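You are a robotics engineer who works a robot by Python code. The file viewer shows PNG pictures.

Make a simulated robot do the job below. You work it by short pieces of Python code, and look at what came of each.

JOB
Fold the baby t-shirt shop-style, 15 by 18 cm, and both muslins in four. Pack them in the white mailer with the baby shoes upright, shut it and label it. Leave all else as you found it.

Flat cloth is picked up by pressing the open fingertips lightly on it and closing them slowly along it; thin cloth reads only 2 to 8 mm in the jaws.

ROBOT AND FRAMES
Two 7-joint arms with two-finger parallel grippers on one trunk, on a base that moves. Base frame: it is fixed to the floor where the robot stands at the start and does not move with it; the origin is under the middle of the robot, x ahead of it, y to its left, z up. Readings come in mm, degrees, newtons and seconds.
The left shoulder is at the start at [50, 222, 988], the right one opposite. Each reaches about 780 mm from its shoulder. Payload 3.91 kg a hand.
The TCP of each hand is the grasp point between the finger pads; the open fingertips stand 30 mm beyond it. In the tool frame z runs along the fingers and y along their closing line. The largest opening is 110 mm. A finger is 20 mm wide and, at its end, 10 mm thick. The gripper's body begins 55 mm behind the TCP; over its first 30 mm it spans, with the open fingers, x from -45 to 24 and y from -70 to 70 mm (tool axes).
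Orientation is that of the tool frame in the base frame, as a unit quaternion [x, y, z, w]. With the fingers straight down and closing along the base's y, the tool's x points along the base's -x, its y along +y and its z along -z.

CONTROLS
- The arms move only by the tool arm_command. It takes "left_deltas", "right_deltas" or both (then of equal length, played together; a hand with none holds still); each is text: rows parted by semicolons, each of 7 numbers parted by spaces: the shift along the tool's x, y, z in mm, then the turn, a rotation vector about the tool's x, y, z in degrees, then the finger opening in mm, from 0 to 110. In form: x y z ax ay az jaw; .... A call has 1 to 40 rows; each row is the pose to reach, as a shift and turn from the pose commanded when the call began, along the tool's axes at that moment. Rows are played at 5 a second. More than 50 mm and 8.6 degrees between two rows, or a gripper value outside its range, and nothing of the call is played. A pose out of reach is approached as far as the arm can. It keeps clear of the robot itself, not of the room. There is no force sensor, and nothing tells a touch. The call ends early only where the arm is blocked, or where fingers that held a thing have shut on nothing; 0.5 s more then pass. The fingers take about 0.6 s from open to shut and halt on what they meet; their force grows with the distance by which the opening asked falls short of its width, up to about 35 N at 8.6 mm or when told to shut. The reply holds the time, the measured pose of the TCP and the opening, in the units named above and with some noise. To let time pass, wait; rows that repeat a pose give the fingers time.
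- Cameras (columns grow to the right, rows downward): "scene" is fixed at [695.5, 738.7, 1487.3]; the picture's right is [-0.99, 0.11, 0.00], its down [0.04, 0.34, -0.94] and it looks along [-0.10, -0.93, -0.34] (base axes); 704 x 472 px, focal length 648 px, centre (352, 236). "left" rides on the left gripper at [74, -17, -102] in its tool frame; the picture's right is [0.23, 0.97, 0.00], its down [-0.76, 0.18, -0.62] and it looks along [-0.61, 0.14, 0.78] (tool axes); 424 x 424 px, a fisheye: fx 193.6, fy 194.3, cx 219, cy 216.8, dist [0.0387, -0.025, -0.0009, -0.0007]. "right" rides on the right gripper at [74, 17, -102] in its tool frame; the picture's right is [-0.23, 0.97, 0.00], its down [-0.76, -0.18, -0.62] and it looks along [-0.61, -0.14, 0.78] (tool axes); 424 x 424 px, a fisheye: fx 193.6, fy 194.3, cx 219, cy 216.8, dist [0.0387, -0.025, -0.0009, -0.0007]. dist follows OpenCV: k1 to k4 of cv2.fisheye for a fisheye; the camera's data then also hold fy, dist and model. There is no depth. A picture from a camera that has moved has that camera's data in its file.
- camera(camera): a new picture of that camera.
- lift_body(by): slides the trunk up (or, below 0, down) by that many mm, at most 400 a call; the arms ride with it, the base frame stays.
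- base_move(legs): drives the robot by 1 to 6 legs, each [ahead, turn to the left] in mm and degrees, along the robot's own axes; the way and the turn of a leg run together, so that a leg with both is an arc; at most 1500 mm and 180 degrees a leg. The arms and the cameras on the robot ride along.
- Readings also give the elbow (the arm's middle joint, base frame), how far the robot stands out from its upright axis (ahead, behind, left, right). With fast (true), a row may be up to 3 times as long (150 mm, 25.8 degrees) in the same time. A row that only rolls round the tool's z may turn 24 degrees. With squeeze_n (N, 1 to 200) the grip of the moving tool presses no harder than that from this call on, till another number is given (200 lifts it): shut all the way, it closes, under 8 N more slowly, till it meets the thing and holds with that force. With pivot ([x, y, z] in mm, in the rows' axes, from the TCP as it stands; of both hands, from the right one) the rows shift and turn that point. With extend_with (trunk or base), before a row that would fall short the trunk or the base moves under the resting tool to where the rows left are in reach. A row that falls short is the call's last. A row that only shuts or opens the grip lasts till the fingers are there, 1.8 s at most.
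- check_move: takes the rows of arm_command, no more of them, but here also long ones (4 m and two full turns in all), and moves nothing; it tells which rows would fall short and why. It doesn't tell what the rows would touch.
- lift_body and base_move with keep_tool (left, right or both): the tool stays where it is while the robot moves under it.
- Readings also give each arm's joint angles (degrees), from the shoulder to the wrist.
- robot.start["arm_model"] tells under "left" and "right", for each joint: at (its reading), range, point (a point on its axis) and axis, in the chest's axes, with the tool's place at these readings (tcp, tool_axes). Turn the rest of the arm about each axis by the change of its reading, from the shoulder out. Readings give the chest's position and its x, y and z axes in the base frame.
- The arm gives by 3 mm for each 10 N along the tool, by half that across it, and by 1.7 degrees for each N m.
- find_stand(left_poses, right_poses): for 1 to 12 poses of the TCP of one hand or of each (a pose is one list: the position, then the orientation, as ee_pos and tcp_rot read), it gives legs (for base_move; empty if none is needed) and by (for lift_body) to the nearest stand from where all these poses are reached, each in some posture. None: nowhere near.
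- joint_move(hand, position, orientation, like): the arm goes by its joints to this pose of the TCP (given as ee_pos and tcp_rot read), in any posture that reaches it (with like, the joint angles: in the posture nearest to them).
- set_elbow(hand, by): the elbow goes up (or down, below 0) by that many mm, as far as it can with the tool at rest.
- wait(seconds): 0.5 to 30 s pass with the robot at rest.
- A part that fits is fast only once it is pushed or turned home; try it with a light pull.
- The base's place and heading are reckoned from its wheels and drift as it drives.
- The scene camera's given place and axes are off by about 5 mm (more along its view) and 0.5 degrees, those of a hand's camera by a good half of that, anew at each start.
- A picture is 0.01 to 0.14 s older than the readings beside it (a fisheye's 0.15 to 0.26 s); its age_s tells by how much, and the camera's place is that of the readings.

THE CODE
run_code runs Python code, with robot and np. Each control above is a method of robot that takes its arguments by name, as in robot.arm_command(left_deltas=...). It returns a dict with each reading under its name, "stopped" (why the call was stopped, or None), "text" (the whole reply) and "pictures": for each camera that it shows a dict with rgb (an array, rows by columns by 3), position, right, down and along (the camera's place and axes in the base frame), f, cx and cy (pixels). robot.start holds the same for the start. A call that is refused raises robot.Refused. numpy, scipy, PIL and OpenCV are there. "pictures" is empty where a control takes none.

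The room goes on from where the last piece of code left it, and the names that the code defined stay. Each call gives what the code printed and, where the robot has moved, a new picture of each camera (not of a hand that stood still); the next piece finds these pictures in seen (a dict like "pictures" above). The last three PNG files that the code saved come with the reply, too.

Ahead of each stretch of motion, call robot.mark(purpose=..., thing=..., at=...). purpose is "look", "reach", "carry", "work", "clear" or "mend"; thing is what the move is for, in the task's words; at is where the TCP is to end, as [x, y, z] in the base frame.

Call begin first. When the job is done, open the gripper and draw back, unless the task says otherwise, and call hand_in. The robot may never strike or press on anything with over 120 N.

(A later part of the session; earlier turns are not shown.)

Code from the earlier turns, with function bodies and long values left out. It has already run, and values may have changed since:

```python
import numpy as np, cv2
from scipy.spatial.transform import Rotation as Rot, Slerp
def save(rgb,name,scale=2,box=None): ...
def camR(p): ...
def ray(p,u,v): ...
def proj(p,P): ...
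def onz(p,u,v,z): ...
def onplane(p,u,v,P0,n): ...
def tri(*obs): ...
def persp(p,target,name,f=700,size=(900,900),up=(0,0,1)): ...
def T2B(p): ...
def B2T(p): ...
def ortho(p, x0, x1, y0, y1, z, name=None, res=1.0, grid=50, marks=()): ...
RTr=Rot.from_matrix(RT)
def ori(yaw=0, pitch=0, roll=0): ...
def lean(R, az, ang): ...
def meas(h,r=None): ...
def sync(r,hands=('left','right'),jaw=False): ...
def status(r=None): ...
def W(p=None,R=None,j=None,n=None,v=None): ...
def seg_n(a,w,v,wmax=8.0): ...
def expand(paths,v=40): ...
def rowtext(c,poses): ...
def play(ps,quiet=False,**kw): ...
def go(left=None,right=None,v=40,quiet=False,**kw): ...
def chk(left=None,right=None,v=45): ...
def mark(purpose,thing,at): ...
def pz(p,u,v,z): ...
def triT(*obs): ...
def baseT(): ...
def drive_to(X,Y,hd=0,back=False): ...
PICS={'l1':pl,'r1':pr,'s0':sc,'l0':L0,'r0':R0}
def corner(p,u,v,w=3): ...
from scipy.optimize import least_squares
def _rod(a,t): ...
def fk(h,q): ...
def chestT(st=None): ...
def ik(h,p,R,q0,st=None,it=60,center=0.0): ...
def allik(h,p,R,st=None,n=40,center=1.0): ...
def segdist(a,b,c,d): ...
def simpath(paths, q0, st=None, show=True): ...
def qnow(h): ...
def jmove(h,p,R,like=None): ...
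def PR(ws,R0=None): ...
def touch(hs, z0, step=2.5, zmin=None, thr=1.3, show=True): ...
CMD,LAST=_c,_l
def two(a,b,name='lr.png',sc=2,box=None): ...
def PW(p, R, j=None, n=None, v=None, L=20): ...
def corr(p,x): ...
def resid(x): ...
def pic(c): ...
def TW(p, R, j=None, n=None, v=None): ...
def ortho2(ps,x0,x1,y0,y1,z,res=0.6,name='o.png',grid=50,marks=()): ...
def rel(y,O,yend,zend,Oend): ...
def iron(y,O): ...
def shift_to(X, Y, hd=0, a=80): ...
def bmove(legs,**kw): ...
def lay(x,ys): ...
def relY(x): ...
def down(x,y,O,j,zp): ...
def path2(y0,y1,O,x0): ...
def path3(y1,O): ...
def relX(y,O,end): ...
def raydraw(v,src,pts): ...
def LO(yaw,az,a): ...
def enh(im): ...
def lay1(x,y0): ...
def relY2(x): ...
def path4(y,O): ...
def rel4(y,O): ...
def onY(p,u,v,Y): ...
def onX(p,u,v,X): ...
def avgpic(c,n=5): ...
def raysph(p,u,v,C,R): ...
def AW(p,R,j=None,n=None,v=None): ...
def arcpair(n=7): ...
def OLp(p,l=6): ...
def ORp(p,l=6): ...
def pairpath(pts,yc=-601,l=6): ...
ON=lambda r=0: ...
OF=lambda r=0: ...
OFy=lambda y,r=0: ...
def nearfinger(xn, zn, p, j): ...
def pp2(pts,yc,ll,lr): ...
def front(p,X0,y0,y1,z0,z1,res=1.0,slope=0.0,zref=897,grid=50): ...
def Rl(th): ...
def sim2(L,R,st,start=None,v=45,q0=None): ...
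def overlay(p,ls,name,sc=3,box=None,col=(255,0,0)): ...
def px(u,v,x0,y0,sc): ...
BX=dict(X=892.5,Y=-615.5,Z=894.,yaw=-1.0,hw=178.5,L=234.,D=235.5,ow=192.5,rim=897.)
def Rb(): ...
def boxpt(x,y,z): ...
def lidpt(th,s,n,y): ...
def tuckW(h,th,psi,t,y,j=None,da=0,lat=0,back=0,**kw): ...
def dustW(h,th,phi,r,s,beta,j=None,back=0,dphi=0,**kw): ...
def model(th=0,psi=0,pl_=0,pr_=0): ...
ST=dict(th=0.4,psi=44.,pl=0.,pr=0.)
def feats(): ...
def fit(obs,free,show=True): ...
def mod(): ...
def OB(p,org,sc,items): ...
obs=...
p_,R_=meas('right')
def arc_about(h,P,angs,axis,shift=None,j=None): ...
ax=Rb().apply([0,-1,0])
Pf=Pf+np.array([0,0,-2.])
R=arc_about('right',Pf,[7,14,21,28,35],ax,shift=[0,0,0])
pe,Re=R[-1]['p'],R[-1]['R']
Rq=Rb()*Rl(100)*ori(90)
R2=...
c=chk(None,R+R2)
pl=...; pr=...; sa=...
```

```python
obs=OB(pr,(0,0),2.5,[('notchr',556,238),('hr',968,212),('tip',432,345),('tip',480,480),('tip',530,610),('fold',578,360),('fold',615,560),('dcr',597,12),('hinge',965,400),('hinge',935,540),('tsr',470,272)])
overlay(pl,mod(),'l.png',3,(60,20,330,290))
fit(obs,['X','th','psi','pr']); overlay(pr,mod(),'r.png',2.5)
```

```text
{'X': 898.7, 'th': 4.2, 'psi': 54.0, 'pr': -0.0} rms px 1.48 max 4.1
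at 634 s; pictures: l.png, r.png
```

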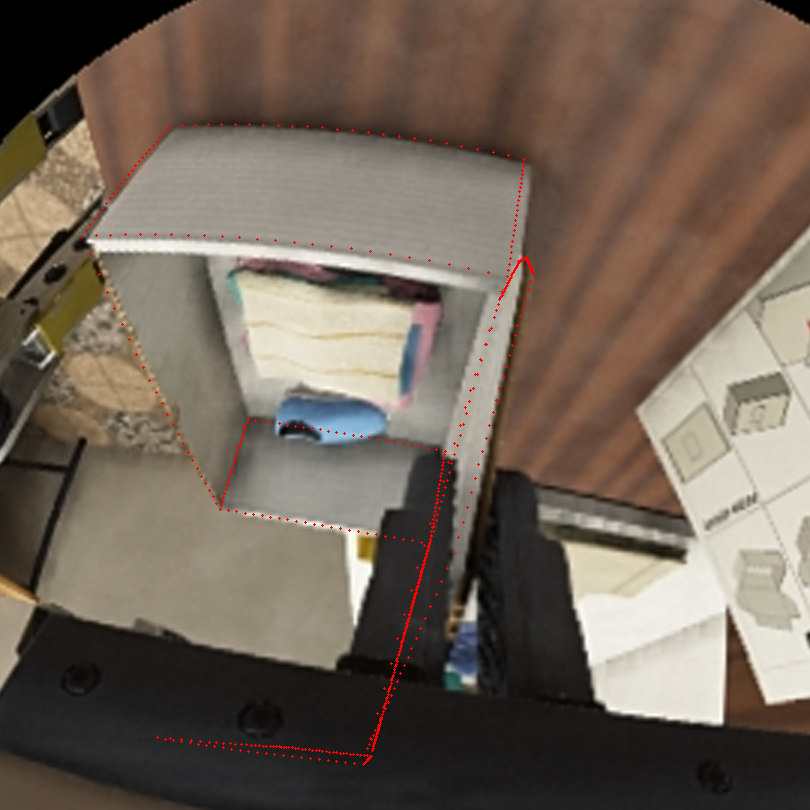

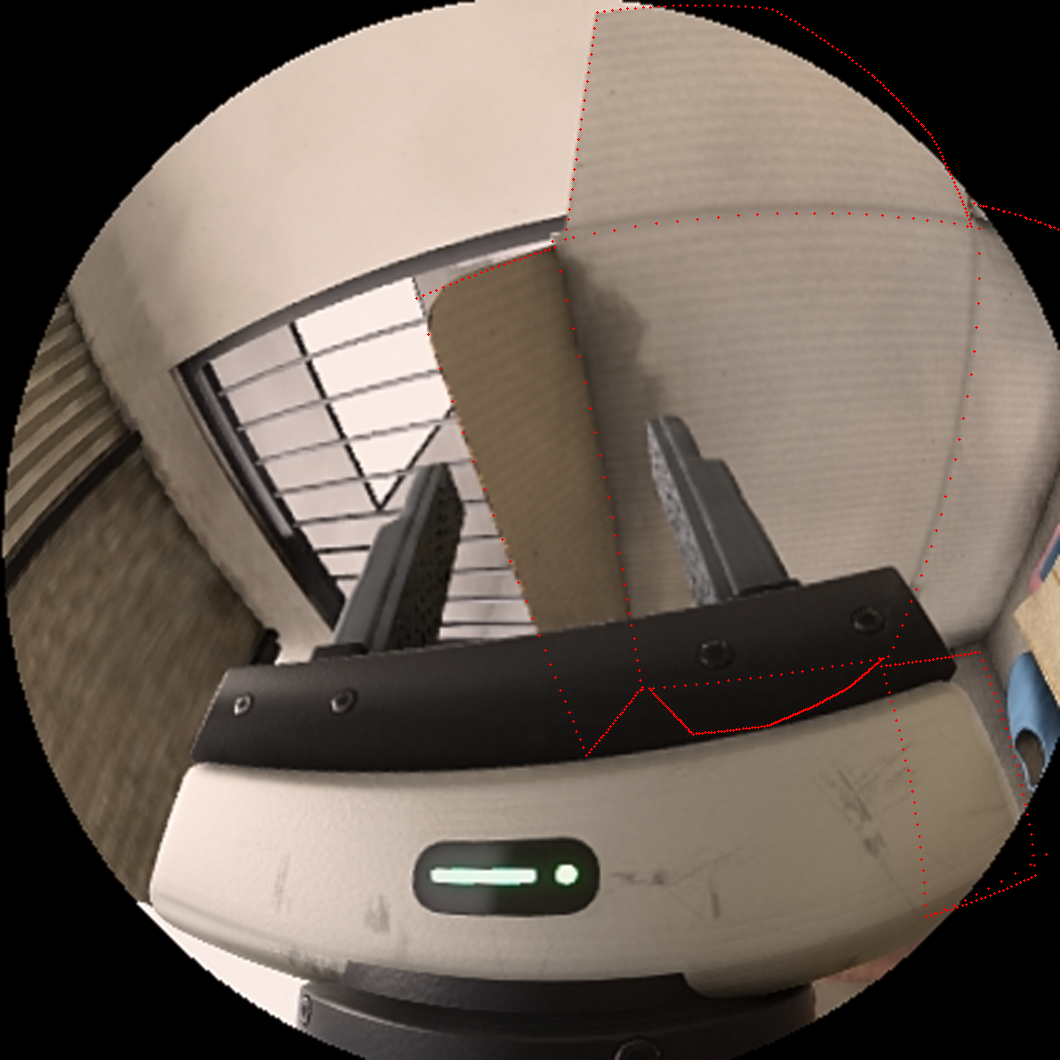

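```python
obs2=obs+OB(pl,(60,20),3,[('tfl',90,242),('bfl',175,128),('bbl',529,161),('tfr',222,506),('doutl',497,430),('doutl',515,310)])
fit(obs2,['X','Y','yaw','th','psi','pl','pr'])
overlay(pl,mod(),'l.png',3,(60,20,330,290))
p_,R_=meas('left'); tip=p_+R_.apply([0,0,30]); q=(Rb()*Rl(ST['th'])).inv().apply(tip-boxpt(0,0,BX['Z'])); print('left tip in lid coords (-n,y,s)',q.round(1),'r',q[1]-BX['hw'])
th0=ST['th']
Rr=[AW([765,-800,1125],Rb()*Rl(75)*lean(ori(90),90,8),56),AW([800,-900,1135],Rb()*Rl(35)*lean(ori(90),90,25),56),dustW('right',th0,0,82,160,35,56,back=80),dustW('right',th0,0,82,160,35,20)]
Lw=[W()]*4
for ph in (15,30,45,60,75,90,96):
    Lw.append(dustW('left',th0,ph,82,160,35,dphi=7)); Rr.append(dustW('right',th0,ph,82,160,35,dphi=7))
for th in (14,22,30,38,45,52):
    b=35-9*(th-6)/46
    Lw.append(dustW('left',th,96,82,160,b,dphi=6)); Rr.append(dustW('right',th,96,82,160,b,dphi=6))
Lw.append(dustW('left',52,90,82,160,26,back=50)); Rr.append(dustW('right',52,90,82,160,26,back=50))
sim2(Lw,Rr,None)
c=chk(Lw,Rr)
```

```text
{'X': 905.5, 'Y': -619.5, 'yaw': -1.1, 'th': 5.8, 'psi': 52.4, 'pl': -1.9, 'pr': -5.0} rms px 1.40 max 4.3
left tip in lid coords (-n,y,s) [  2.6 263.3 161.8] r 84.81639781480226
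0  l e0 q[84, 46, -78, 57, 117, -88, -80] el[610, -198, 1216] r e6 q[1, 24, -40, 142, -50, -59, -37] el[407, -954, 957] d411
1  l e0 q[84, 46, -78, 57, 117, -88, -80] el[610, -198, 1216] r e28 q[-1, 22, -31, 143, -34, -59, -49] el[398, -946, 953] d429
2  l e0 q[84, 46, -78, 57, 117, -88, -80] el[610, -198, 1216] r e58 q[-1, 21, -22, 143, -17, -65, -60] el[400, -941, 952] d444
3  l e0 q[84, 46, -78, 57, 117, -88, -80] el[610, -198, 1216] r e73 q[3, 24, -14, 143, 0, -75, -63] el[422, -961, 961] d444
4  l e0 q[84, 46, -78, 57, 117, -88, -80] el[610, -198, 1216] r e54 q[15, 50, -16, 143, 21, -75, -41] el[458, -1069, 1051] d444
5  l e0 q[84, 46, -78, 57, 117, -88, -80] el[610, -198, 1216] r e21 q[21, 62, -15, 143, 39, -70, -37] el[457, -1105, 1108] d444
6  l e0 q[84, 46, -78, 57, 117, -88, -80] el[610, -198, 1216] r e4 q[29, 75, -20, 141, 54, -61, -35] el[443, -1130, 1171] d444
7  l e0 q[84, 46, -78, 57, 117, -88, -80] el[610, -198, 1216] r e0 q[40, 82, -30, 135, 70, -56, -42] el[434, -1137, 1205] d444
8  l e0 q[84, 46, -78, 57, 117, -88, -80] el[610, -198, 1216] r e0 q[45, 81, -31, 127, 84, -60, -53] el[439, -1136, 1206] d444
9  l e0 q[84, 46, -78, 57, 117, -88, -80] el[610, -198, 1216] r e0 q[54, 79, -37, 118, 94, -66, -61] el[451, -1134, 1207] d444
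10  l e0 q[84, 46, -78, 57, 117, -88, -80] el[610, -198, 1216] r e0 q[68, 74, -50, 107, 100, -72, -65] el[481, -1126, 1209] d444
11  l e0 q[84, 46, -78, 57, 117, -88, -80] el[610, -198, 1216] r e0 q[77, 69, -60, 95, 106, -78, -69] el[511, -1115, 1215] d444
12  l e0 q[84, 46, -78, 57, 117, -88, -80] el[610, -198, 1216] r e0 q[85, 63, -70, 81, 112, -83, -73] el[541, -1100, 1227] d444
13  l e0 q[84, 46, -78, 57, 117, -88, -80] el[610, -198, 1216] r e0 q[92, 55, -80, 65, 119, -89, -79] el[574, -1077, 1244] d444
14  l e0 q[84, 46, -78, 57, 117, -88, -80] el[610, -198, 1216] r e0 q[84, 54, -74, 68, 115, -85, -76] el[578, -1073, 1220] d444
15  l e0 q[84, 46, -78, 57, 117, -88, -80] el[610, -198, 1216] r e0 q[77, 52, -69, 70, 111, -82, -75] el[584, -1066, 1197] d444
16  l e0 q[77, 52, -69, 69, 111, -83, -69] el[586, -177, 1197] r e0 q[72, 55, -63, 78, 107, -78, -65] el[566, -1079, 1185] d444
17  l e0 q[70, 57, -61, 79, 106, -77, -59] el[564, -162, 1183] r e0 q[67, 58, -58, 86, 103, -74, -55] el[549, -1089, 1177] d444
18  l e0 q[64, 60, -55, 88, 101, -72, -49] el[542, -149, 1174] r e0 q[64, 61, -55, 93, 99, -70, -44] el[532, -1098, 1174] d444
19  l e0 q[61, 64, -54, 96, 97, -67, -38] el[525, -140, 1173] r e0 q[61, 65, -55, 100, 95, -65, -33] el[516, -1107, 1175] d444
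20  l e0 q[59, 67, -54, 103, 92, -62, -25] el[510, -132, 1177] r e0 q[60, 68, -56, 107, 89, -61, -20] el[503, -1114, 1179] d444
21  l e0 q[58, 69, -55, 110, 85, -59, -12] el[501, -127, 1180] r e0 q[59, 69, -56, 113, 82, -59, -6] el[496, -1117, 1181] d444
22  l e0 q[58, 71, -56, 116, 77, -58, 3] el[495, -125, 1182] r e0 q[59, 70, -57, 119, 73, -59, 9] el[493, -1118, 1182] d444
23  l e0 q[58, 70, -57, 121, 68, -60, 18] el[497, -126, 1180] r e0 q[59, 69, -58, 124, 64, -62, 24] el[497, -1116, 1179] d444
24  l e0 q[59, 69, -59, 125, 60, -64, 32] el[504, -129, 1178] r e0 q[62, 67, -62, 128, 57, -66, 38] el[507, -1112, 1180] d444
25  l e0 q[64, 66, -66, 128, 53, -68, 47] el[519, -135, 1182] r e0 q[68, 65, -70, 130, 51, -71, 52] el[524, -1105, 1185] d444
26  l e0 q[71, 63, -74, 130, 48, -74, 60] el[538, -143, 1190] r e0 q[75, 61, -79, 132, 47, -76, 66] el[545, -1095, 1196] d415
27  l e0 q[80, 59, -84, 131, 46, -79, 74] el[562, -157, 1206] r e0 q[84, 56, -89, 131, 45, -81, 80] el[571, -1079, 1216] d379
28  l e0 q[89, 53, -94, 130, 46, -83, 88] el[588, -175, 1229] r e0 q[93, 49, -98, 130, 47, -84, 93] el[596, -1057, 1242] d326
29  l e0 q[95, 47, -101, 129, 48, -85, 98] el[607, -194, 1250] r e0 q[98, 44, -104, 128, 49, -86, 103] el[615, -1036, 1262] d283
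30  l e1 q[89, 50, -102, 136, 33, -88, 104] el[600, -187, 1225] r e1 q[94, 45, -107, 136, 35, -90, 111] el[613, -1040, 1243] d289
31  l e3 q[80, 50, -104, 140, 17, -92, 108] el[594, -185, 1192] r e2 q[88, 43, -113, 139, 21, -95, 118] el[617, -1035, 1220] d289
32  l e4 q[-8, 13, -25, 141, -24, -77, 38] el[367, -338, 942] r e3 q[-8, 10, -28, 140, -30, -78, 39] el[363, -886, 939] d289
33  l e2 q[-13, 25, -31, 139, -34, -66, 57] el[345, -281, 964] r e1 q[-13, 21, -34, 138, -39, -68, 57] el[338, -939, 955] d294
34  l e0 q[-15, 33, -38, 134, -47, -61, 75] el[342, -247, 982] r e0 q[-15, 28, -40, 134, -51, -63, 73] el[333, -973, 970] d297
35  l e0 q[-17, 34, -41, 128, -61, -56, 89] el[332, -242, 987] r e0 q[-17, 30, -43, 127, -64, -59, 87] el[326, -982, 977] d300
36  l e0 q[-17, 43, -46, 131, -64, -60, 91] el[339, -206, 1013] r e0 q[-17, 38, -48, 131, -66, -62, 88] el[328, -1016, 997] d328
37  l e0 q[-15, 52, -54, 134, -67, -64, 93] el[351, -175, 1041] r e0 q[-17, 46, -54, 134, -68, -66, 89] el[337, -1047, 1021] d357
check(38 rows): right hand would fall short: row 2, 3, 4, 5, 6, 7, 8, 9, 10, 11, 12, 13, 14, 15, 38 (row 2: joint 4 at its end (1 is at the shoulder); short by 16.0 mm and 6.0 degrees; the last pose is in reach with the trunk moved by -450.0 mm; with extend_with the robot looks for a place from which the rows are in reach)
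at 634 s; pictures: scene, l.png
```

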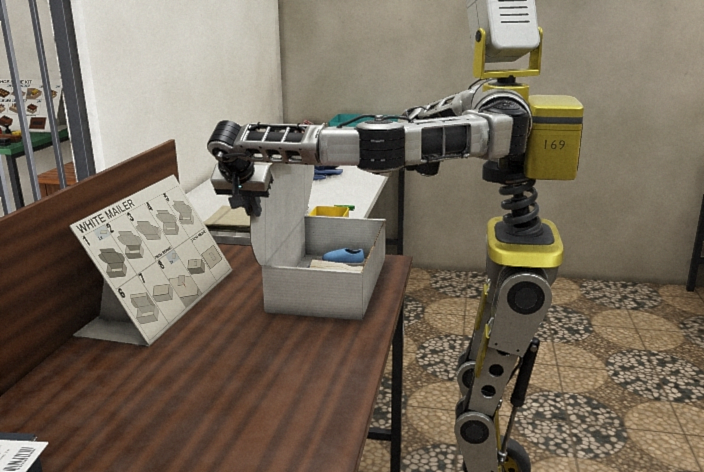

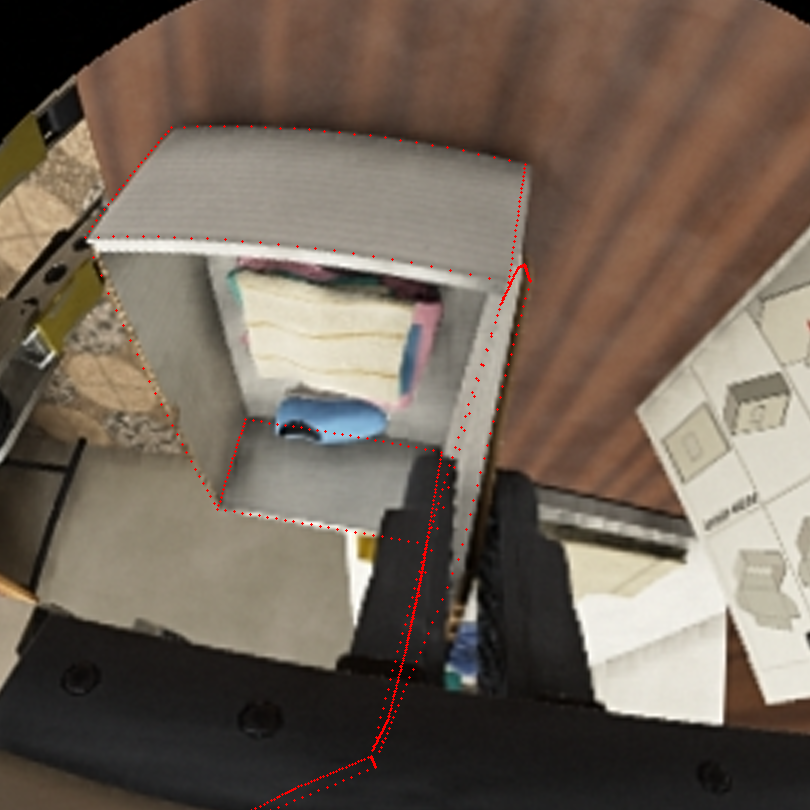

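```python
BX.update(X=906.,Y=-617.,yaw=-0.8); ST.update(th=5.6,psi=53,pl=0,pr=0); th0=ST['th']
Ra=[AW([812,-815,1085],Rb()*Rl(85)*lean(ori(90),90,4),56),AW([828,-895,1112],Rb()*Rl(58)*lean(ori(90),90,18),56),AW([850,-925,1128],Rb()*Rl(28)*lean(ori(90),90,30),56),dustW('right',th0,0,82,160,35,56,back=75)]
c=chk(None,Ra)
for bend in (35,26,18):
    Rr=list(Ra)+[dustW('right',th0,0,82,160,35,20)]; Lw=[W()]*5
    for ph in (30,60,96):
        Lw.append(dustW('left',th0,ph,82,160,35,dphi=7)); Rr.append(dustW('right',th0,ph,82,160,35,dphi=7))
    for th in (14,22,30,38,45,52):
        b=35-(35-bend)*(th-6)/46
        Lw.append(dustW('left',th,96,82,160,b,dphi=6)); Rr.append(dustW('right',th,96,82,160,b,dphi=6))
    Lw.append(dustW('left',52,90,82,160,bend,back=50)); Rr.append(dustW('right',52,90,82,160,bend,back=50))
    print(bend); c=chk(Lw,Rr,v=50)
```

```text
check(15 rows): every row is in reach
35
check(39 rows): right hand would fall short: row 39 (row 39: the arm would meet the robot's body; short by 16.0 mm and 4.0 degrees; no clear posture reaches the last pose from here; it does with the base -100.0 mm ahead and 0.0 to the left; it does with the tool turned by [4.0, 10.0, 11.0] degrees about the base axes; with extend_with the robot looks for a place from which the rows are in reach)
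26
check(38 rows): right hand would fall short: row 38 (row 38: the arm would meet the robot's body; short by 11.0 mm and 3.0 degrees; the last pose is in reach with the trunk moved by -450.0 mm; with extend_with the robot looks for a place from which the rows are in reach)
18
check(38 rows): every row is in reach
at 634 s; pictures: scene
```

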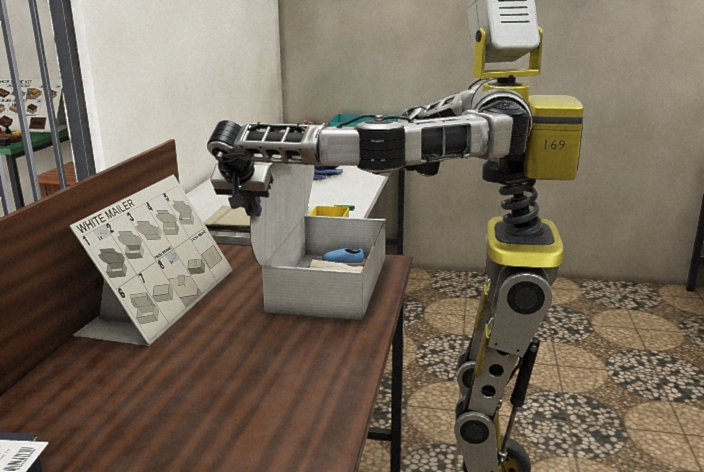

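```python
def panelpts(th,psi,pl_,pr_,step=6):
    B=BX; hw=B['hw']; out={}
    Rlid=Rb()*Rl(th); H=boxpt(0,0,B['Z'])
    S,Y=np.meshgrid(np.arange(0,B['L']+1,step),np.arange(-hw,hw+1,step)); out['lid']=H+Rlid.apply(np.c_[0*S.ravel(),Y.ravel(),S.ravel()])
    T,Y=np.meshgrid(np.linspace(0,80,15),np.linspace(-hw+3,hw-3,60)); out['tuck']=lidpt(th,B['L'],0,0)+(Rb()*Rl(th+psi)).apply(np.c_[0*T.ravel(),Y.ravel(),T.ravel()])
    for nm,sg,ph in (('dl',1,pl_),('dr',-1,pr_)):
        P=[]
        for r in np.linspace(0,111,20):
            lo=np.interp(r,[0,48,78,111],[6,29,61,106]); hi=228-40*r/111
            for s in np.linspace(lo,hi,30): P.append([-r*np.sin(np.radians(ph)),sg*(hw+r*np.cos(np.radians(ph))),s])
        out[nm]=H+Rlid.apply(P)
    P=[]
    for z in np.linspace(781,B['rim'],15):
        for y in np.linspace(-B['ow'],B['ow'],65): P+=[[-B['D'],y,z],[0,y,min(z,B['Z'])]]
        for x in np.linspace(-B['D'],0,40):
            for y in (B['ow'],B['ow']-9,-B['ow'],-B['ow']+9): P.append([x,y,z])
    out['box']=np.array([B['X'],B['Y'],0])+Rb().apply(P)
    return out
def handdist(h,p,R,j,P):
    Q=R.inv().apply(P-p)
    def bx(lo,hi): return np.linalg.norm(np.maximum(np.maximum(np.array(lo)-Q,Q-np.array(hi)),0),axis=1).min()
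    cy=-17 if h=='left' else 17
    d={'fing':min(bx([-10,j/2,10],[10,j/2+10,30]),bx([-10,-j/2-10,10],[10,-j/2,30]),bx([-10,j/2,-55],[10,j/2+18,10]),bx([-10,-j/2-18,-55],[10,-j/2,10])),
       'body':bx([-45,-70,-115],[24,70,-55]),'cam':bx([20,cy-16,-125],[92,cy+16,-86])}
    rr=np.hypot(Q[:,0],Q[:,1]); d['wrist']=np.hypot(np.maximum(rr-52,0),np.maximum(np.maximum(-260-Q[:,2],Q[:,2]+115),0)).min()
    return d
def clear(h,path,state,v=20,skip=(),start=None):
    keep=dict(CMD)
    if start: CMD[h]=start
    try: ps_=expand({h:path},v)[h]
    finally: CMD.update(keep)
    PP=panelpts(*state); worst={}
    for i,(p,R,j) in enumerate(ps_):
        for nm,P in PP.items():
            for part,d in handdist(h,p,R,j,P).items():
                if (nm,part) in skip: continue
                if d<worst.get((nm,part),(1e9,))[0]: worst[(nm,part)]=(round(d,1),i)
    print(h,len(ps_),'rows;',sorted([(v_,k) for k,v_ in worst.items()])[:6])
clear('right',Ra,(5.6,53,0,0))
```

```text
right 18 rows; [((np.float64(34.3), 2), ('tuck', 'fing')), ((np.float64(45.2), 17), ('dr', 'fing')), ((np.float64(64.6), 5), ('lid', 'fing')), ((np.float64(69.3), 6), ('tuck', 'body')), ((np.float64(120.4), 17), ('dr', 'body')), ((np.float64(125.7), 4), ('box', 'body'))]
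at 634 s; pictures: none, as the robot has not moved
```

```python
mark('reach','right dust flap',dustW('right',th0,0,82,160,35)['p'])
go(None,Ra,v=45)
pr=avgpic('right',3); PICS['r47']=pr
overlay(pr,mod(),'r.png',4,(150,30,380,270))
```

```text
left T [ 897.1 -338.6 1079.8] err [ 1.  -0.7  1.2] rot err 0.1 jaw 8.0 q [92.5, 46.6, -94.7, 56.6, 127.6, -83.2, -83.5] elb [ 610. -198. 1242.]
right T [ 877.6 -936.9 1138.8] err [ 0.1  0.4 -0. ] rot err 0.4 jaw 57.0 q [98.6, 53.8, -92.4, 63.6, 126.1, -85.2, -81.2] elb [  577. -1073.  1261.]
t 637.6 base [ 340.4 -619.3] hd -0.4 chest z 1233.5 stopped None
at 638 s; pictures: scene, right, r.png
```

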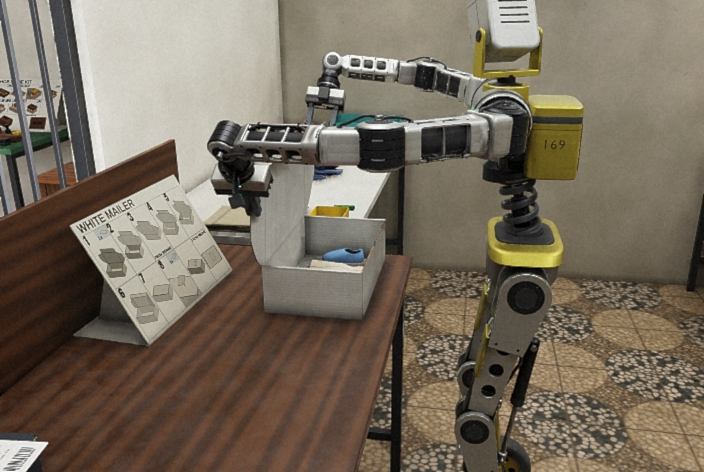

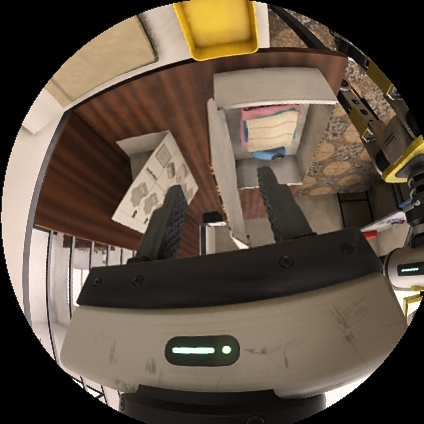

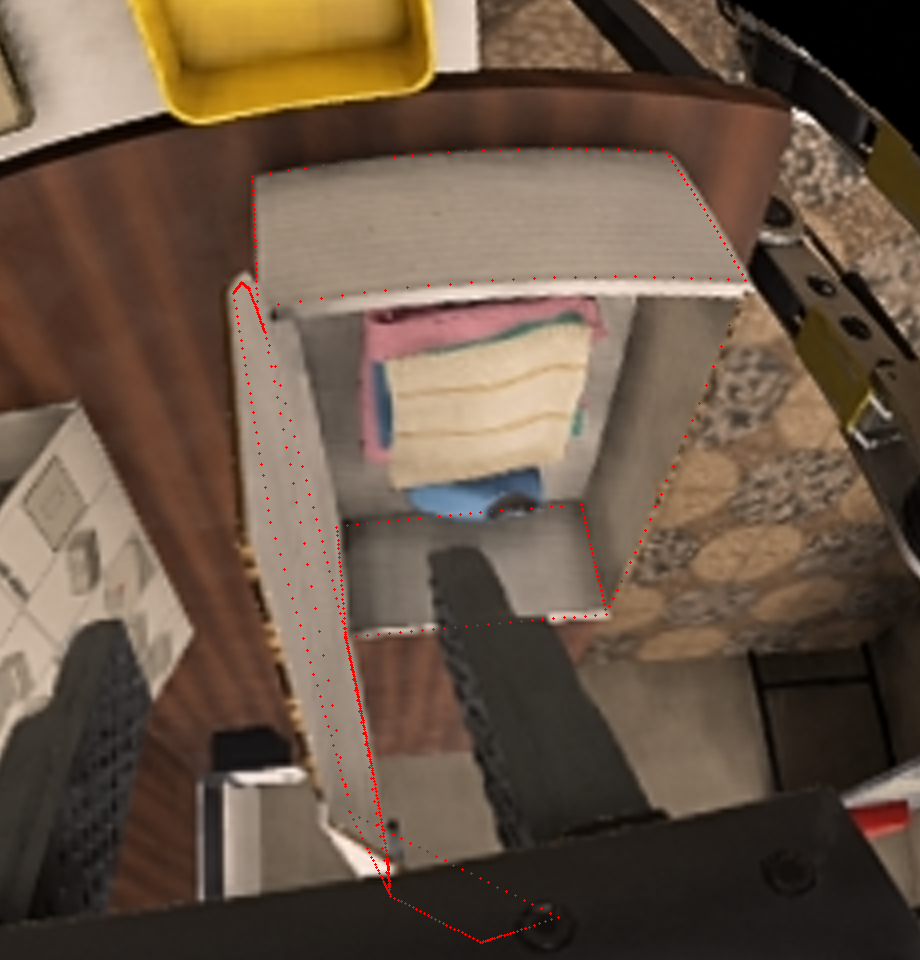

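```python
pl=avgpic('left',3)
o3=OB(pr,(150,30),4,[('tfr',749,287),('bfr',668,152),('bbr',251,177),('tfl',608,616),('dtopr',258,600),('dtopr',300,740),('doutr',231,400),('doutr',238,500),('notchr',326,818)])
o3+=OB(pl,(60,20),3,[('tfl',90,242),('bfl',175,128),('bbl',529,161),('tfr',222,506),('doutl',497,430),('doutl',515,310)])
fit(o3,['X','Y','yaw','th','pl','pr'])
overlay(pr,mod(),'r.png',4,(150,30,380,270)); overlay(pl,mod(),'l.png',4,(70,40,300,270))
```

```text
{'X': 907.7, 'Y': -618.1, 'yaw': -1.1, 'th': 3.4, 'pl': 2.2, 'pr': 0.3} rms px 0.94 max 3.2
at 638 s; pictures: r.png, l.png
```

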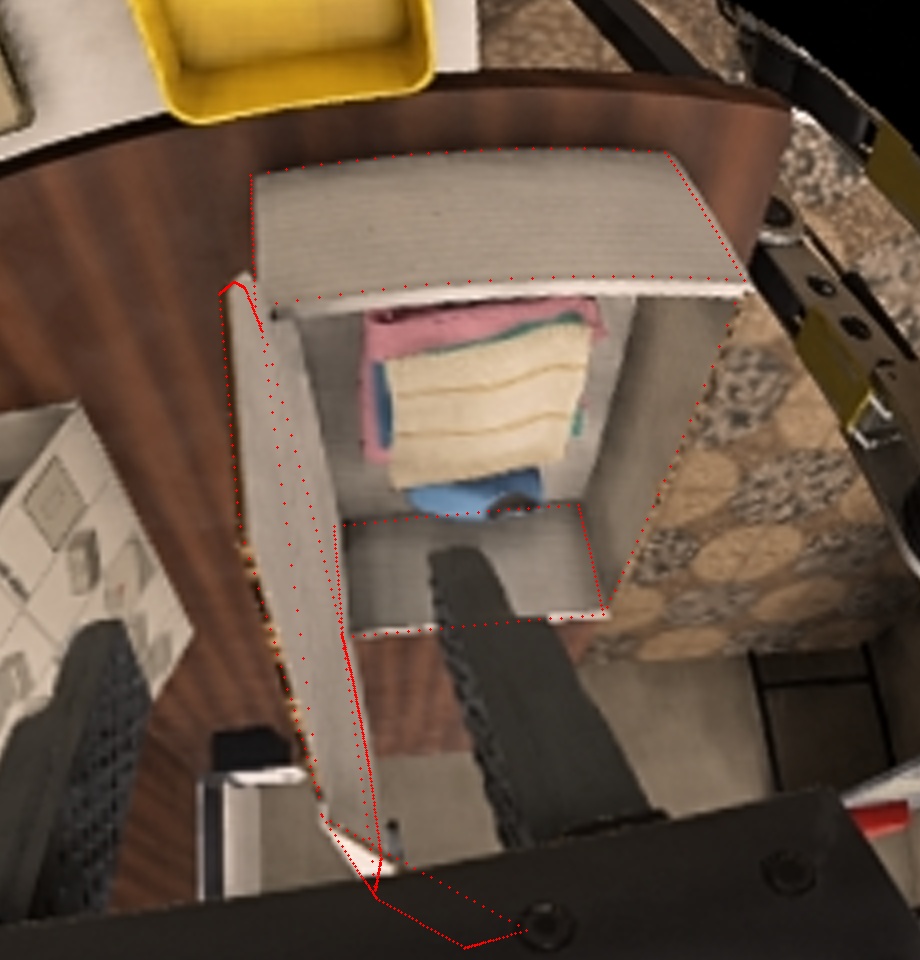

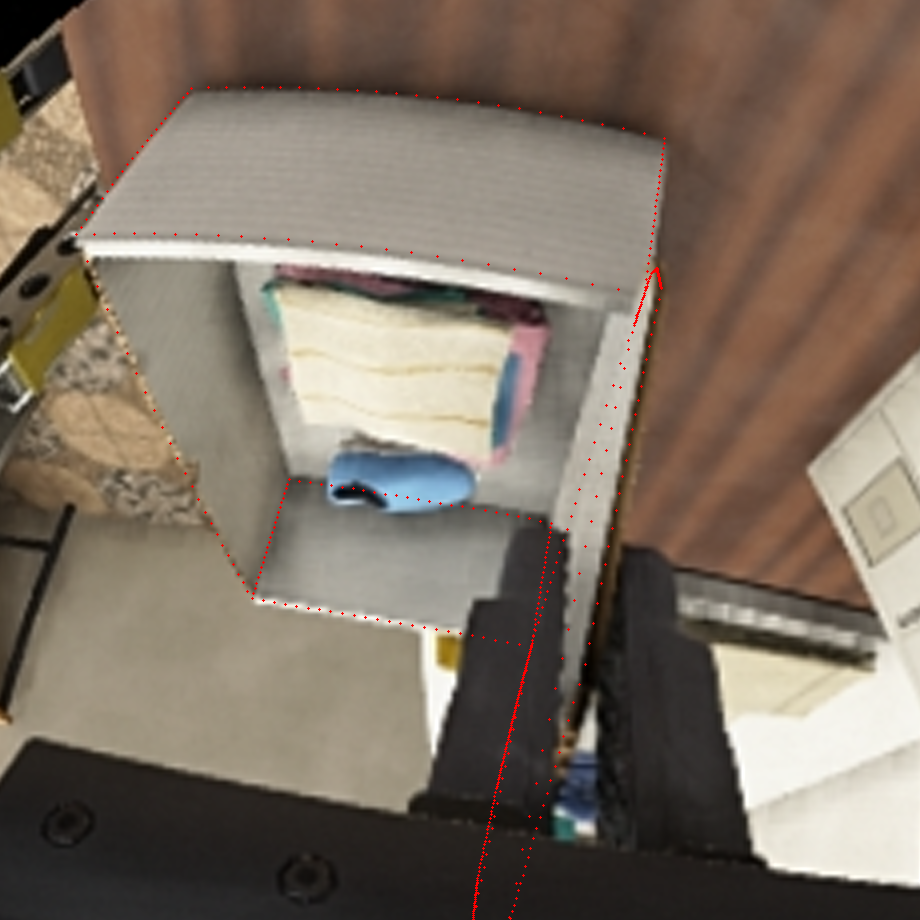

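```python
BX.update(X=907.,Y=-617.5,yaw=-1.0); ST.update(th=3.6,pl=0,pr=0); th0=3.6
Ri=[dustW('right',th0,0,82,160,35,34,back=38),dustW('right',th0,0,82,160,35,20),dustW('right',th0,0,82,160,35,8)]
Lw=[];Rr=[]
for ph,dp in ((1,6),(8,7),(16,7),(24,7),(32,7),(40,7),(48,7)):
    Lw.append(dustW('left',th0,ph,83,160.5,35,dphi=dp)); Rr.append(dustW('right',th0,ph,82,160,35,dphi=dp))
Lw2=[dustW('left',th0,ph,83,160.5,35,dphi=7) for ph in (56,64,72,80,88,96)]; Rr2=[dustW('right',th0,ph,82,160,35,dphi=7) for ph in (56,64,72,80,88,96)]
clear('left',Lw+Lw2,(3.6,53,96,96),skip=[('dl','fing')]); clear('right',Ri+Rr+Rr2,(3.6,53,96,96),skip=[('dr','fing')])
c=chk([W()]*3+Lw+Lw2,Ri+Rr+Rr2)
if 'every row' in c['text']:
    try:
        go(None,Ri,v=28,quiet=True)
        mark('work','dust flaps',Lw2[-1]['p'])
        go(Lw,Rr,v=40)
    except RuntimeError: pass
    pl=avgpic('left',2); pr=avgpic('right',2); sa=avgpic('scene',3); ST.update(pl=48,pr=48)
    overlay(pl,mod(),'l.png',2.5,(0,0,424,300)); overlay(pr,mod(),'r.png',2.5,(0,0,424,300)); overlay(sa,mod(),'s.png',4,(200,60,450,330))
```

```text
left 13 rows; [((np.float64(26.8), 12), ('tuck', 'body')), ((np.float64(46.1), 11), ('dl', 'body')), ((np.float64(62.0), 12), ('tuck', 'wrist')), ((np.float64(70.5), 12), ('tuck', 'fing')), ((np.float64(71.4), 12), ('lid', 'fing')), ((np.float64(78.1), 11), ('dl', 'cam'))]
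right 18 rows; [((np.float64(26.2), 17), ('tuck', 'body')), ((np.float64(45.1), 16), ('dr', 'body')), ((np.float64(60.9), 17), ('tuck', 'wrist')), ((np.float64(70.1), 17), ('tuck', 'fing')), ((np.float64(70.5), 17), ('lid', 'fing')), ((np.float64(77.0), 16), ('dr', 'cam'))]
check(16 rows): every row is in reach
left T [ 824.6 -373.2 1075.6] err [ 0.6 -1.   1.6] rot err 0.3 jaw 8.5 q [100.6, 71.2, -104.2, 115.2, 82.3, -47.6, 10.8] elb [ 506. -124. 1251.]
right T [ 816.7 -859.6 1073.7] err [ 0.4 -0.5  0.2] rot err 0.3 jaw 8.3 q [102.9, 69.5, -107.3, 117.7, 78.4, -47.1, 18.0] elb [  507. -1117.  1256.]
t 641.2 base [ 340.4 -619.3] hd -0.3 chest z 1234.6 stopped None
at 641 s; pictures: scene, right, left, l.png, r.png, s.png
```

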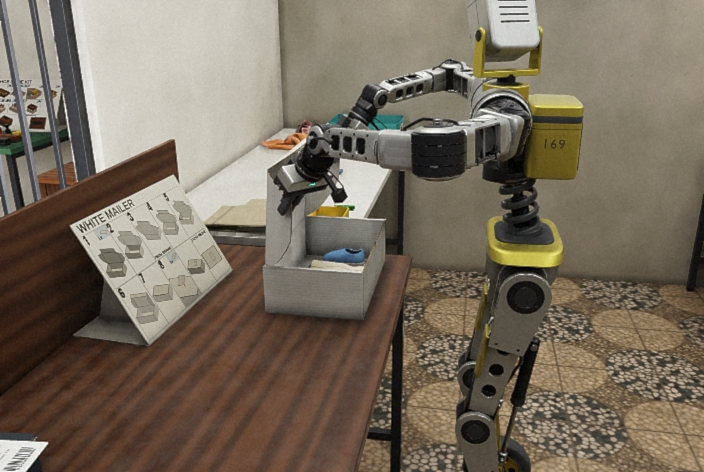

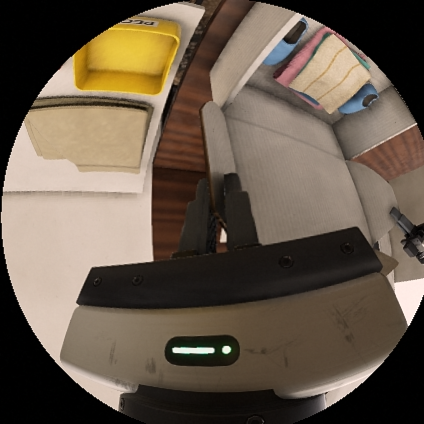

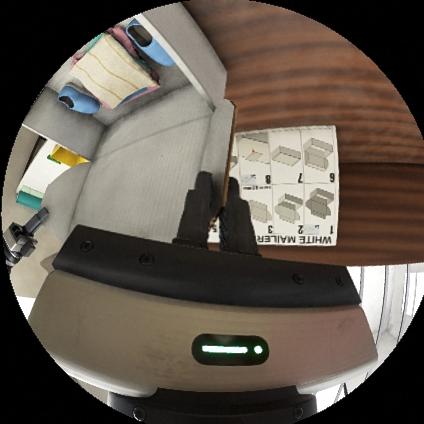

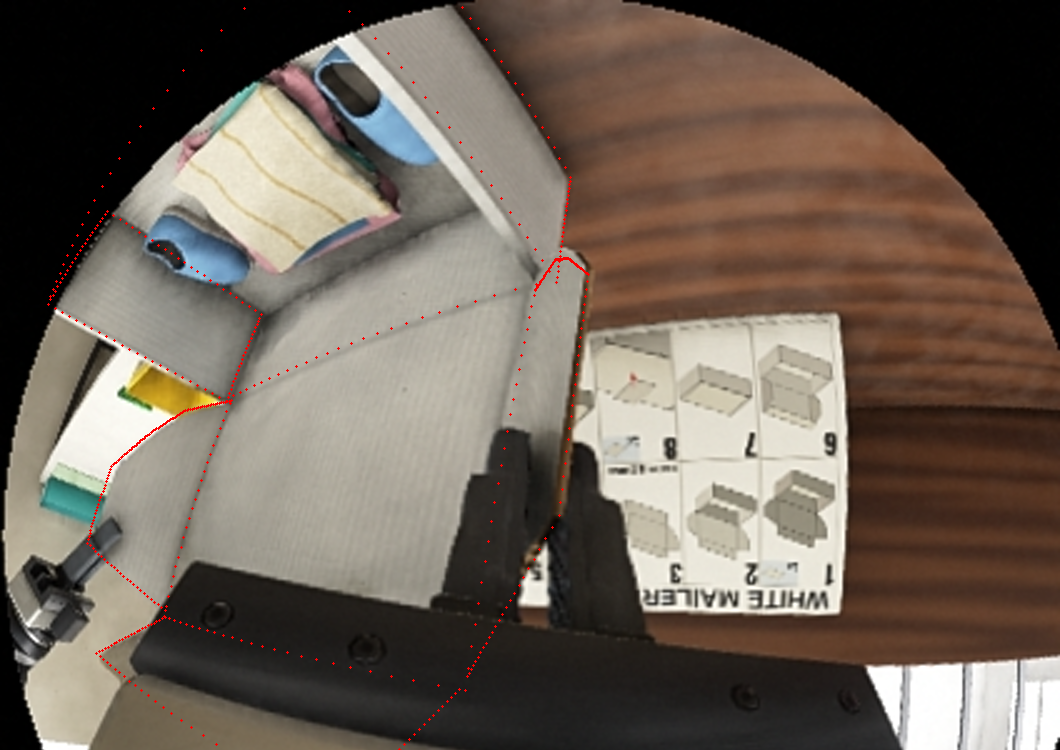

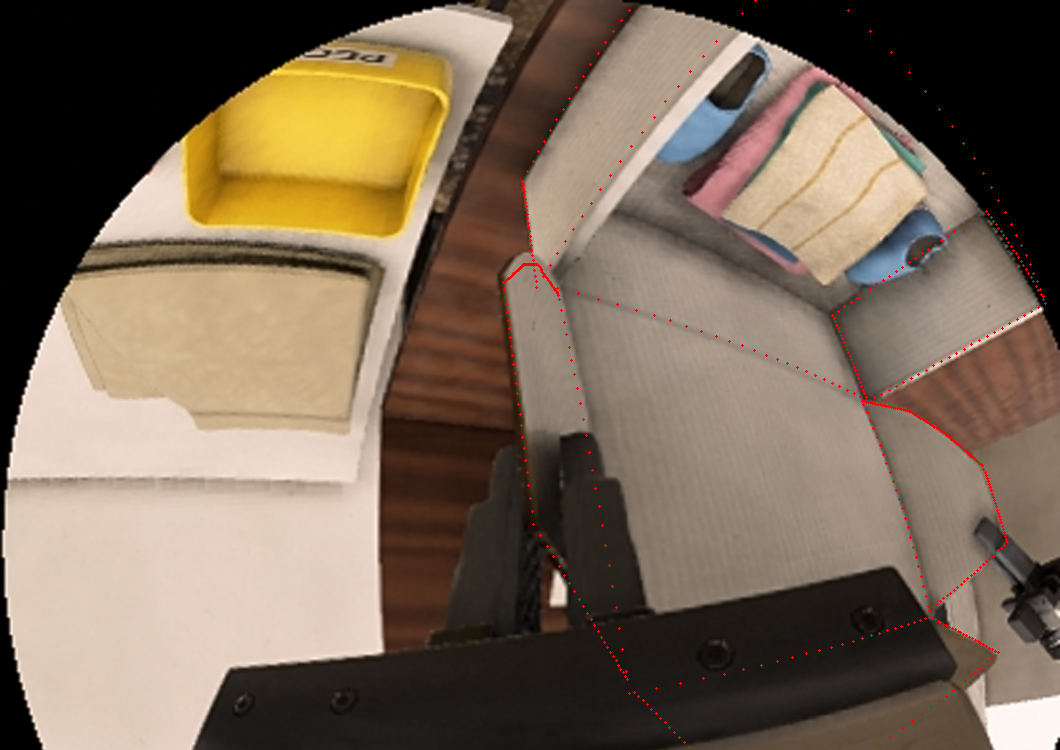

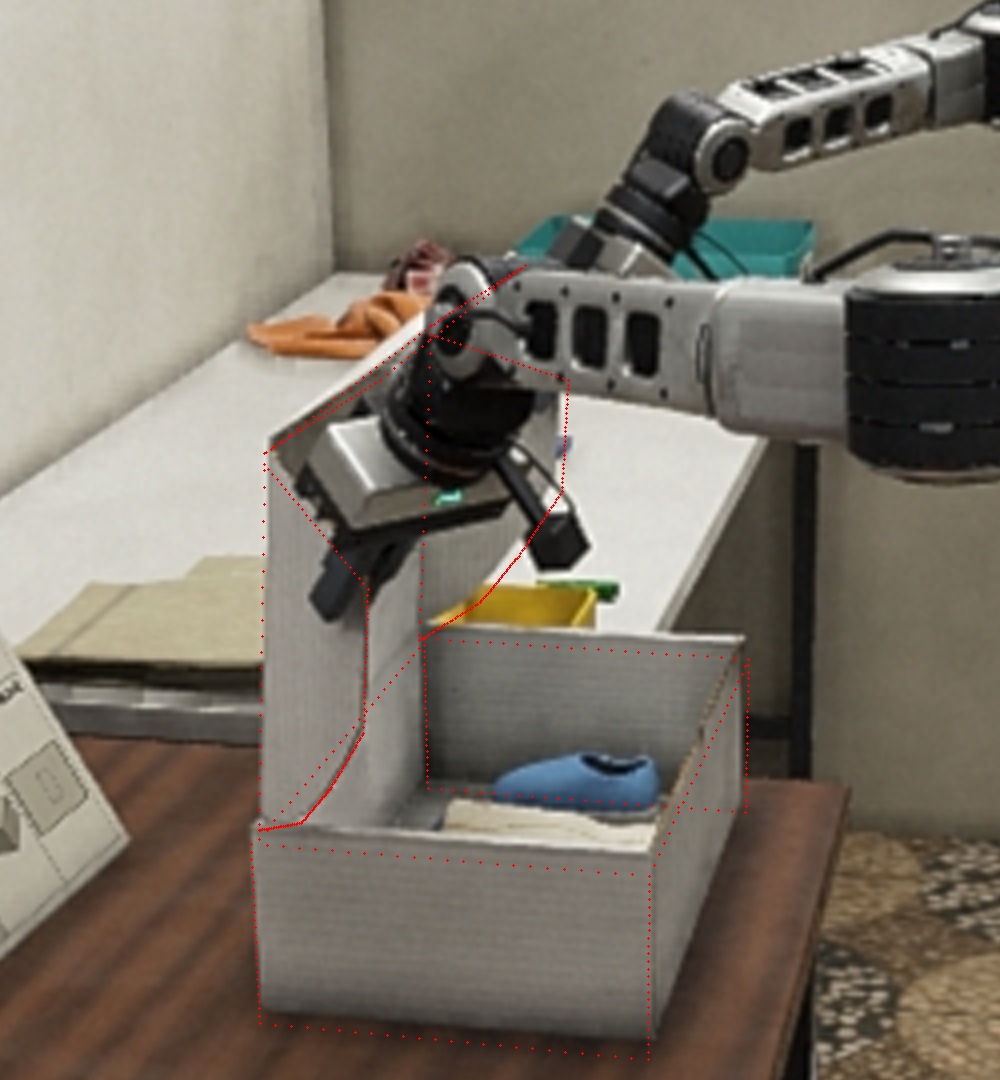

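```python
BX['rim']=899.
try: go(Lw2,Rr2,v=40)
except RuntimeError: pass
pl=avgpic('left',2); pr=avgpic('right',2); sa=avgpic('scene',3); ST.update(pl=96,pr=96); PICS['l48']=pl; PICS['r48']=pr
overlay(pl,mod(),'l.png',2.5,(0,0,424,300)); overlay(pr,mod(),'r.png',2.5,(0,0,424,300)); overlay(sa,mod(),'s.png',4,(200,60,450,330))
```

```text
left T [ 799.1 -450.6 1073.8] err [-0.1 -1.   1.3] rot err 0.4 jaw 8.2 q [98.6, 46.9, -102.2, 126.2, 52.3, -83.5, 96.3] elb [ 608. -196. 1262.]
right T [ 794.6 -781.7 1072.4] err [ 0.2 -0.1  0.4] rot err 0.3 jaw 7.8 q [99.1, 42.8, -102.8, 125.4, 53.0, -85.6, 100.6] elb [  617. -1032.  1266.]
t 643.0 base [ 340.4 -619.3] hd -0.3 chest z 1233.9 stopped None
at 643 s; pictures: scene, right, left, l.png, r.png, s.png
```

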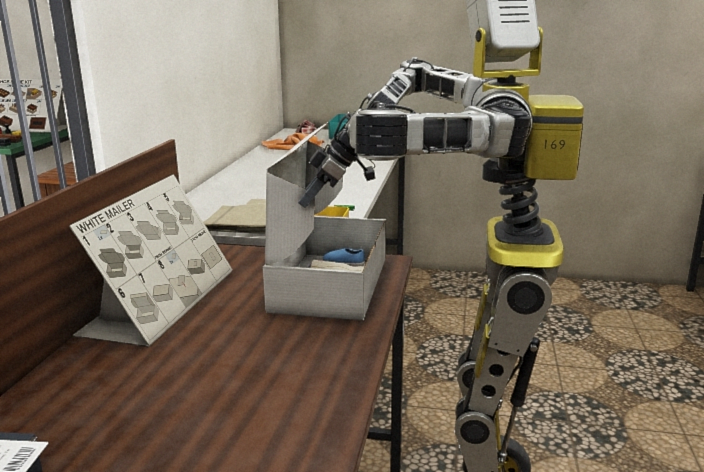

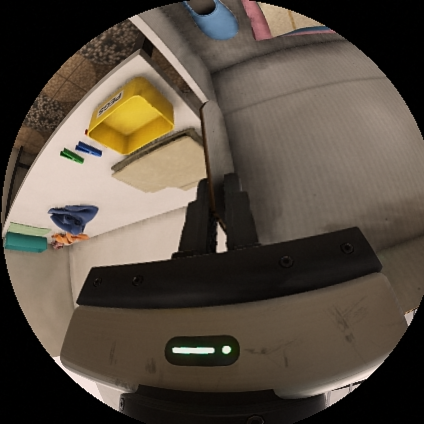

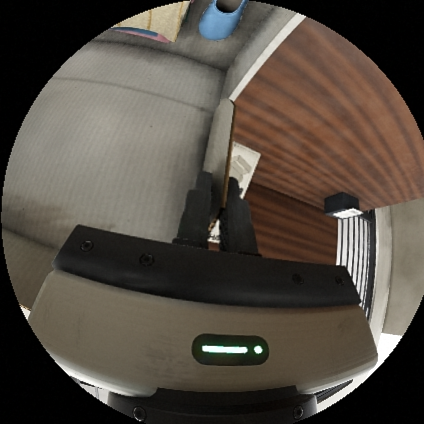

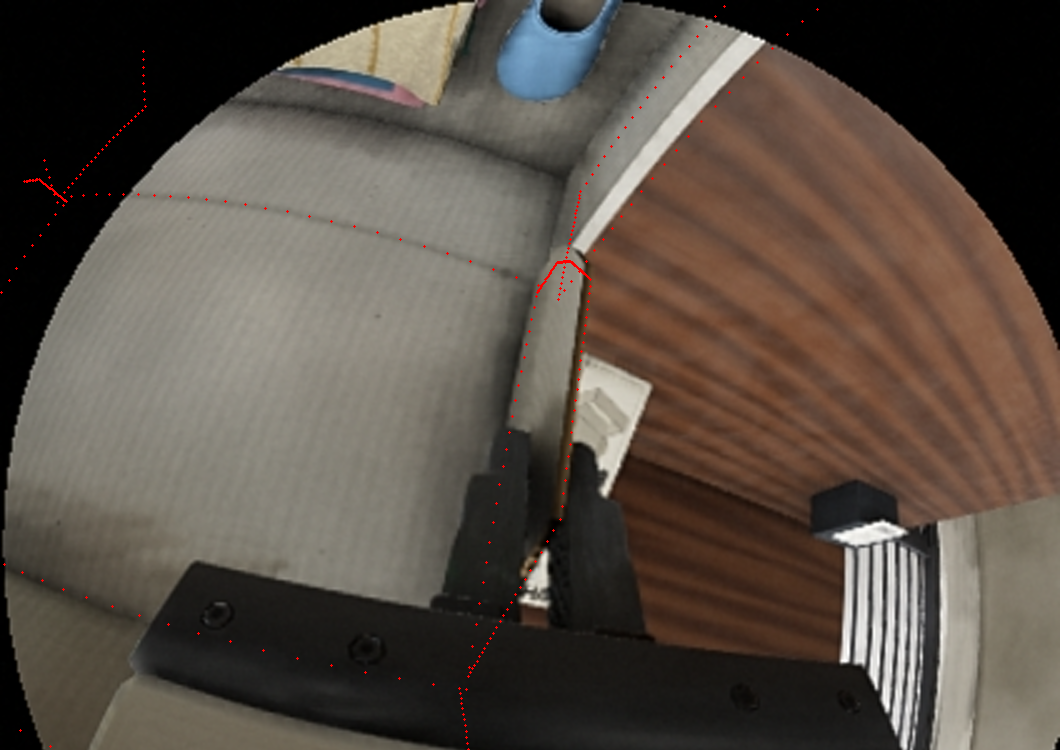

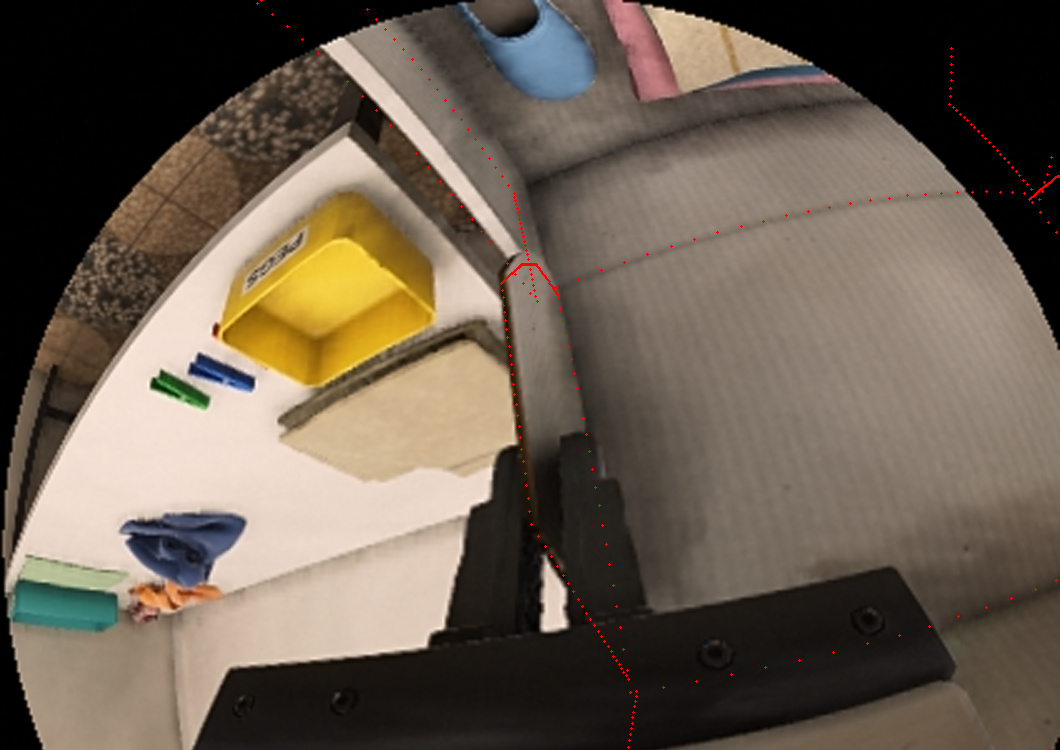

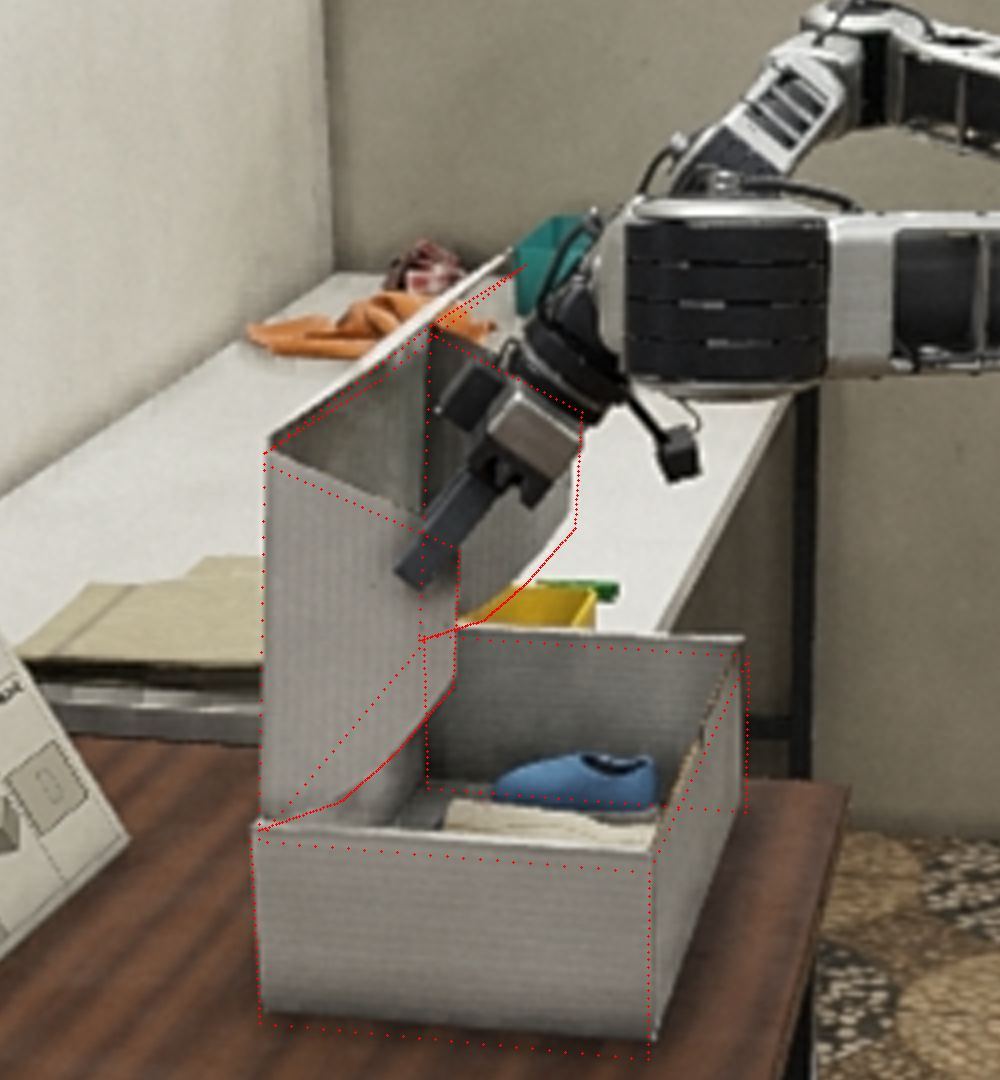

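```python
BX['ow']=189.5; ST['psi']=50
mark('work','mailer lid',dustW('left',52,96,83,160.5,28,dphi=7)['p'])
r=robot.base_move(legs=[[-70,0]],keep_tool='both'); print(r['text'][:200]); LAST['r']=r; status(r); sync(r)
pl=avgpic('left',2); pr=avgpic('right',2); sa=avgpic('scene',3)
overlay(pl,mod(),'l.png',2.5,(0,0,424,300)); overlay(pr,mod(),'r.png',2.5,(0,0,424,300)); overlay(sa,mod(),'s.png',4,(200,60,450,330))
```

```text
time_s: 645.1
left_ee_pos: [638.4, -658.3, 1073.7]
left_tcp_rot: [0.037, 0.943, -0.021, 0.331]
left_gripper_width: 8.2
left_joint angles: [98.3, 41.7, -102.2, 109.8, 54.5, -76.1, 87.4]
left_elbow: [47
left T [ 799.1 -449.9 1073.7] err [-0.1 -0.2  1.2] rot err 0.3 jaw 8.2 q [98.3, 41.7, -102.2, 109.8, 54.5, -76.1, 87.4] elb [ 554. -216. 1262.]
right T [ 794.  -781.  1072.2] err [-0.4  0.6  0.2] rot err 0.2 jaw 7.8 q [98.7, 38.3, -102.9, 109.2, 54.8, -78.1, 91.3] elb [  560. -1014.  1266.]
t 645.1 base [ 270.4 -616.4] hd -0.4 chest z 1232.8 stopped None
at 645 s; pictures: scene, l.png, r.png, s.png
```

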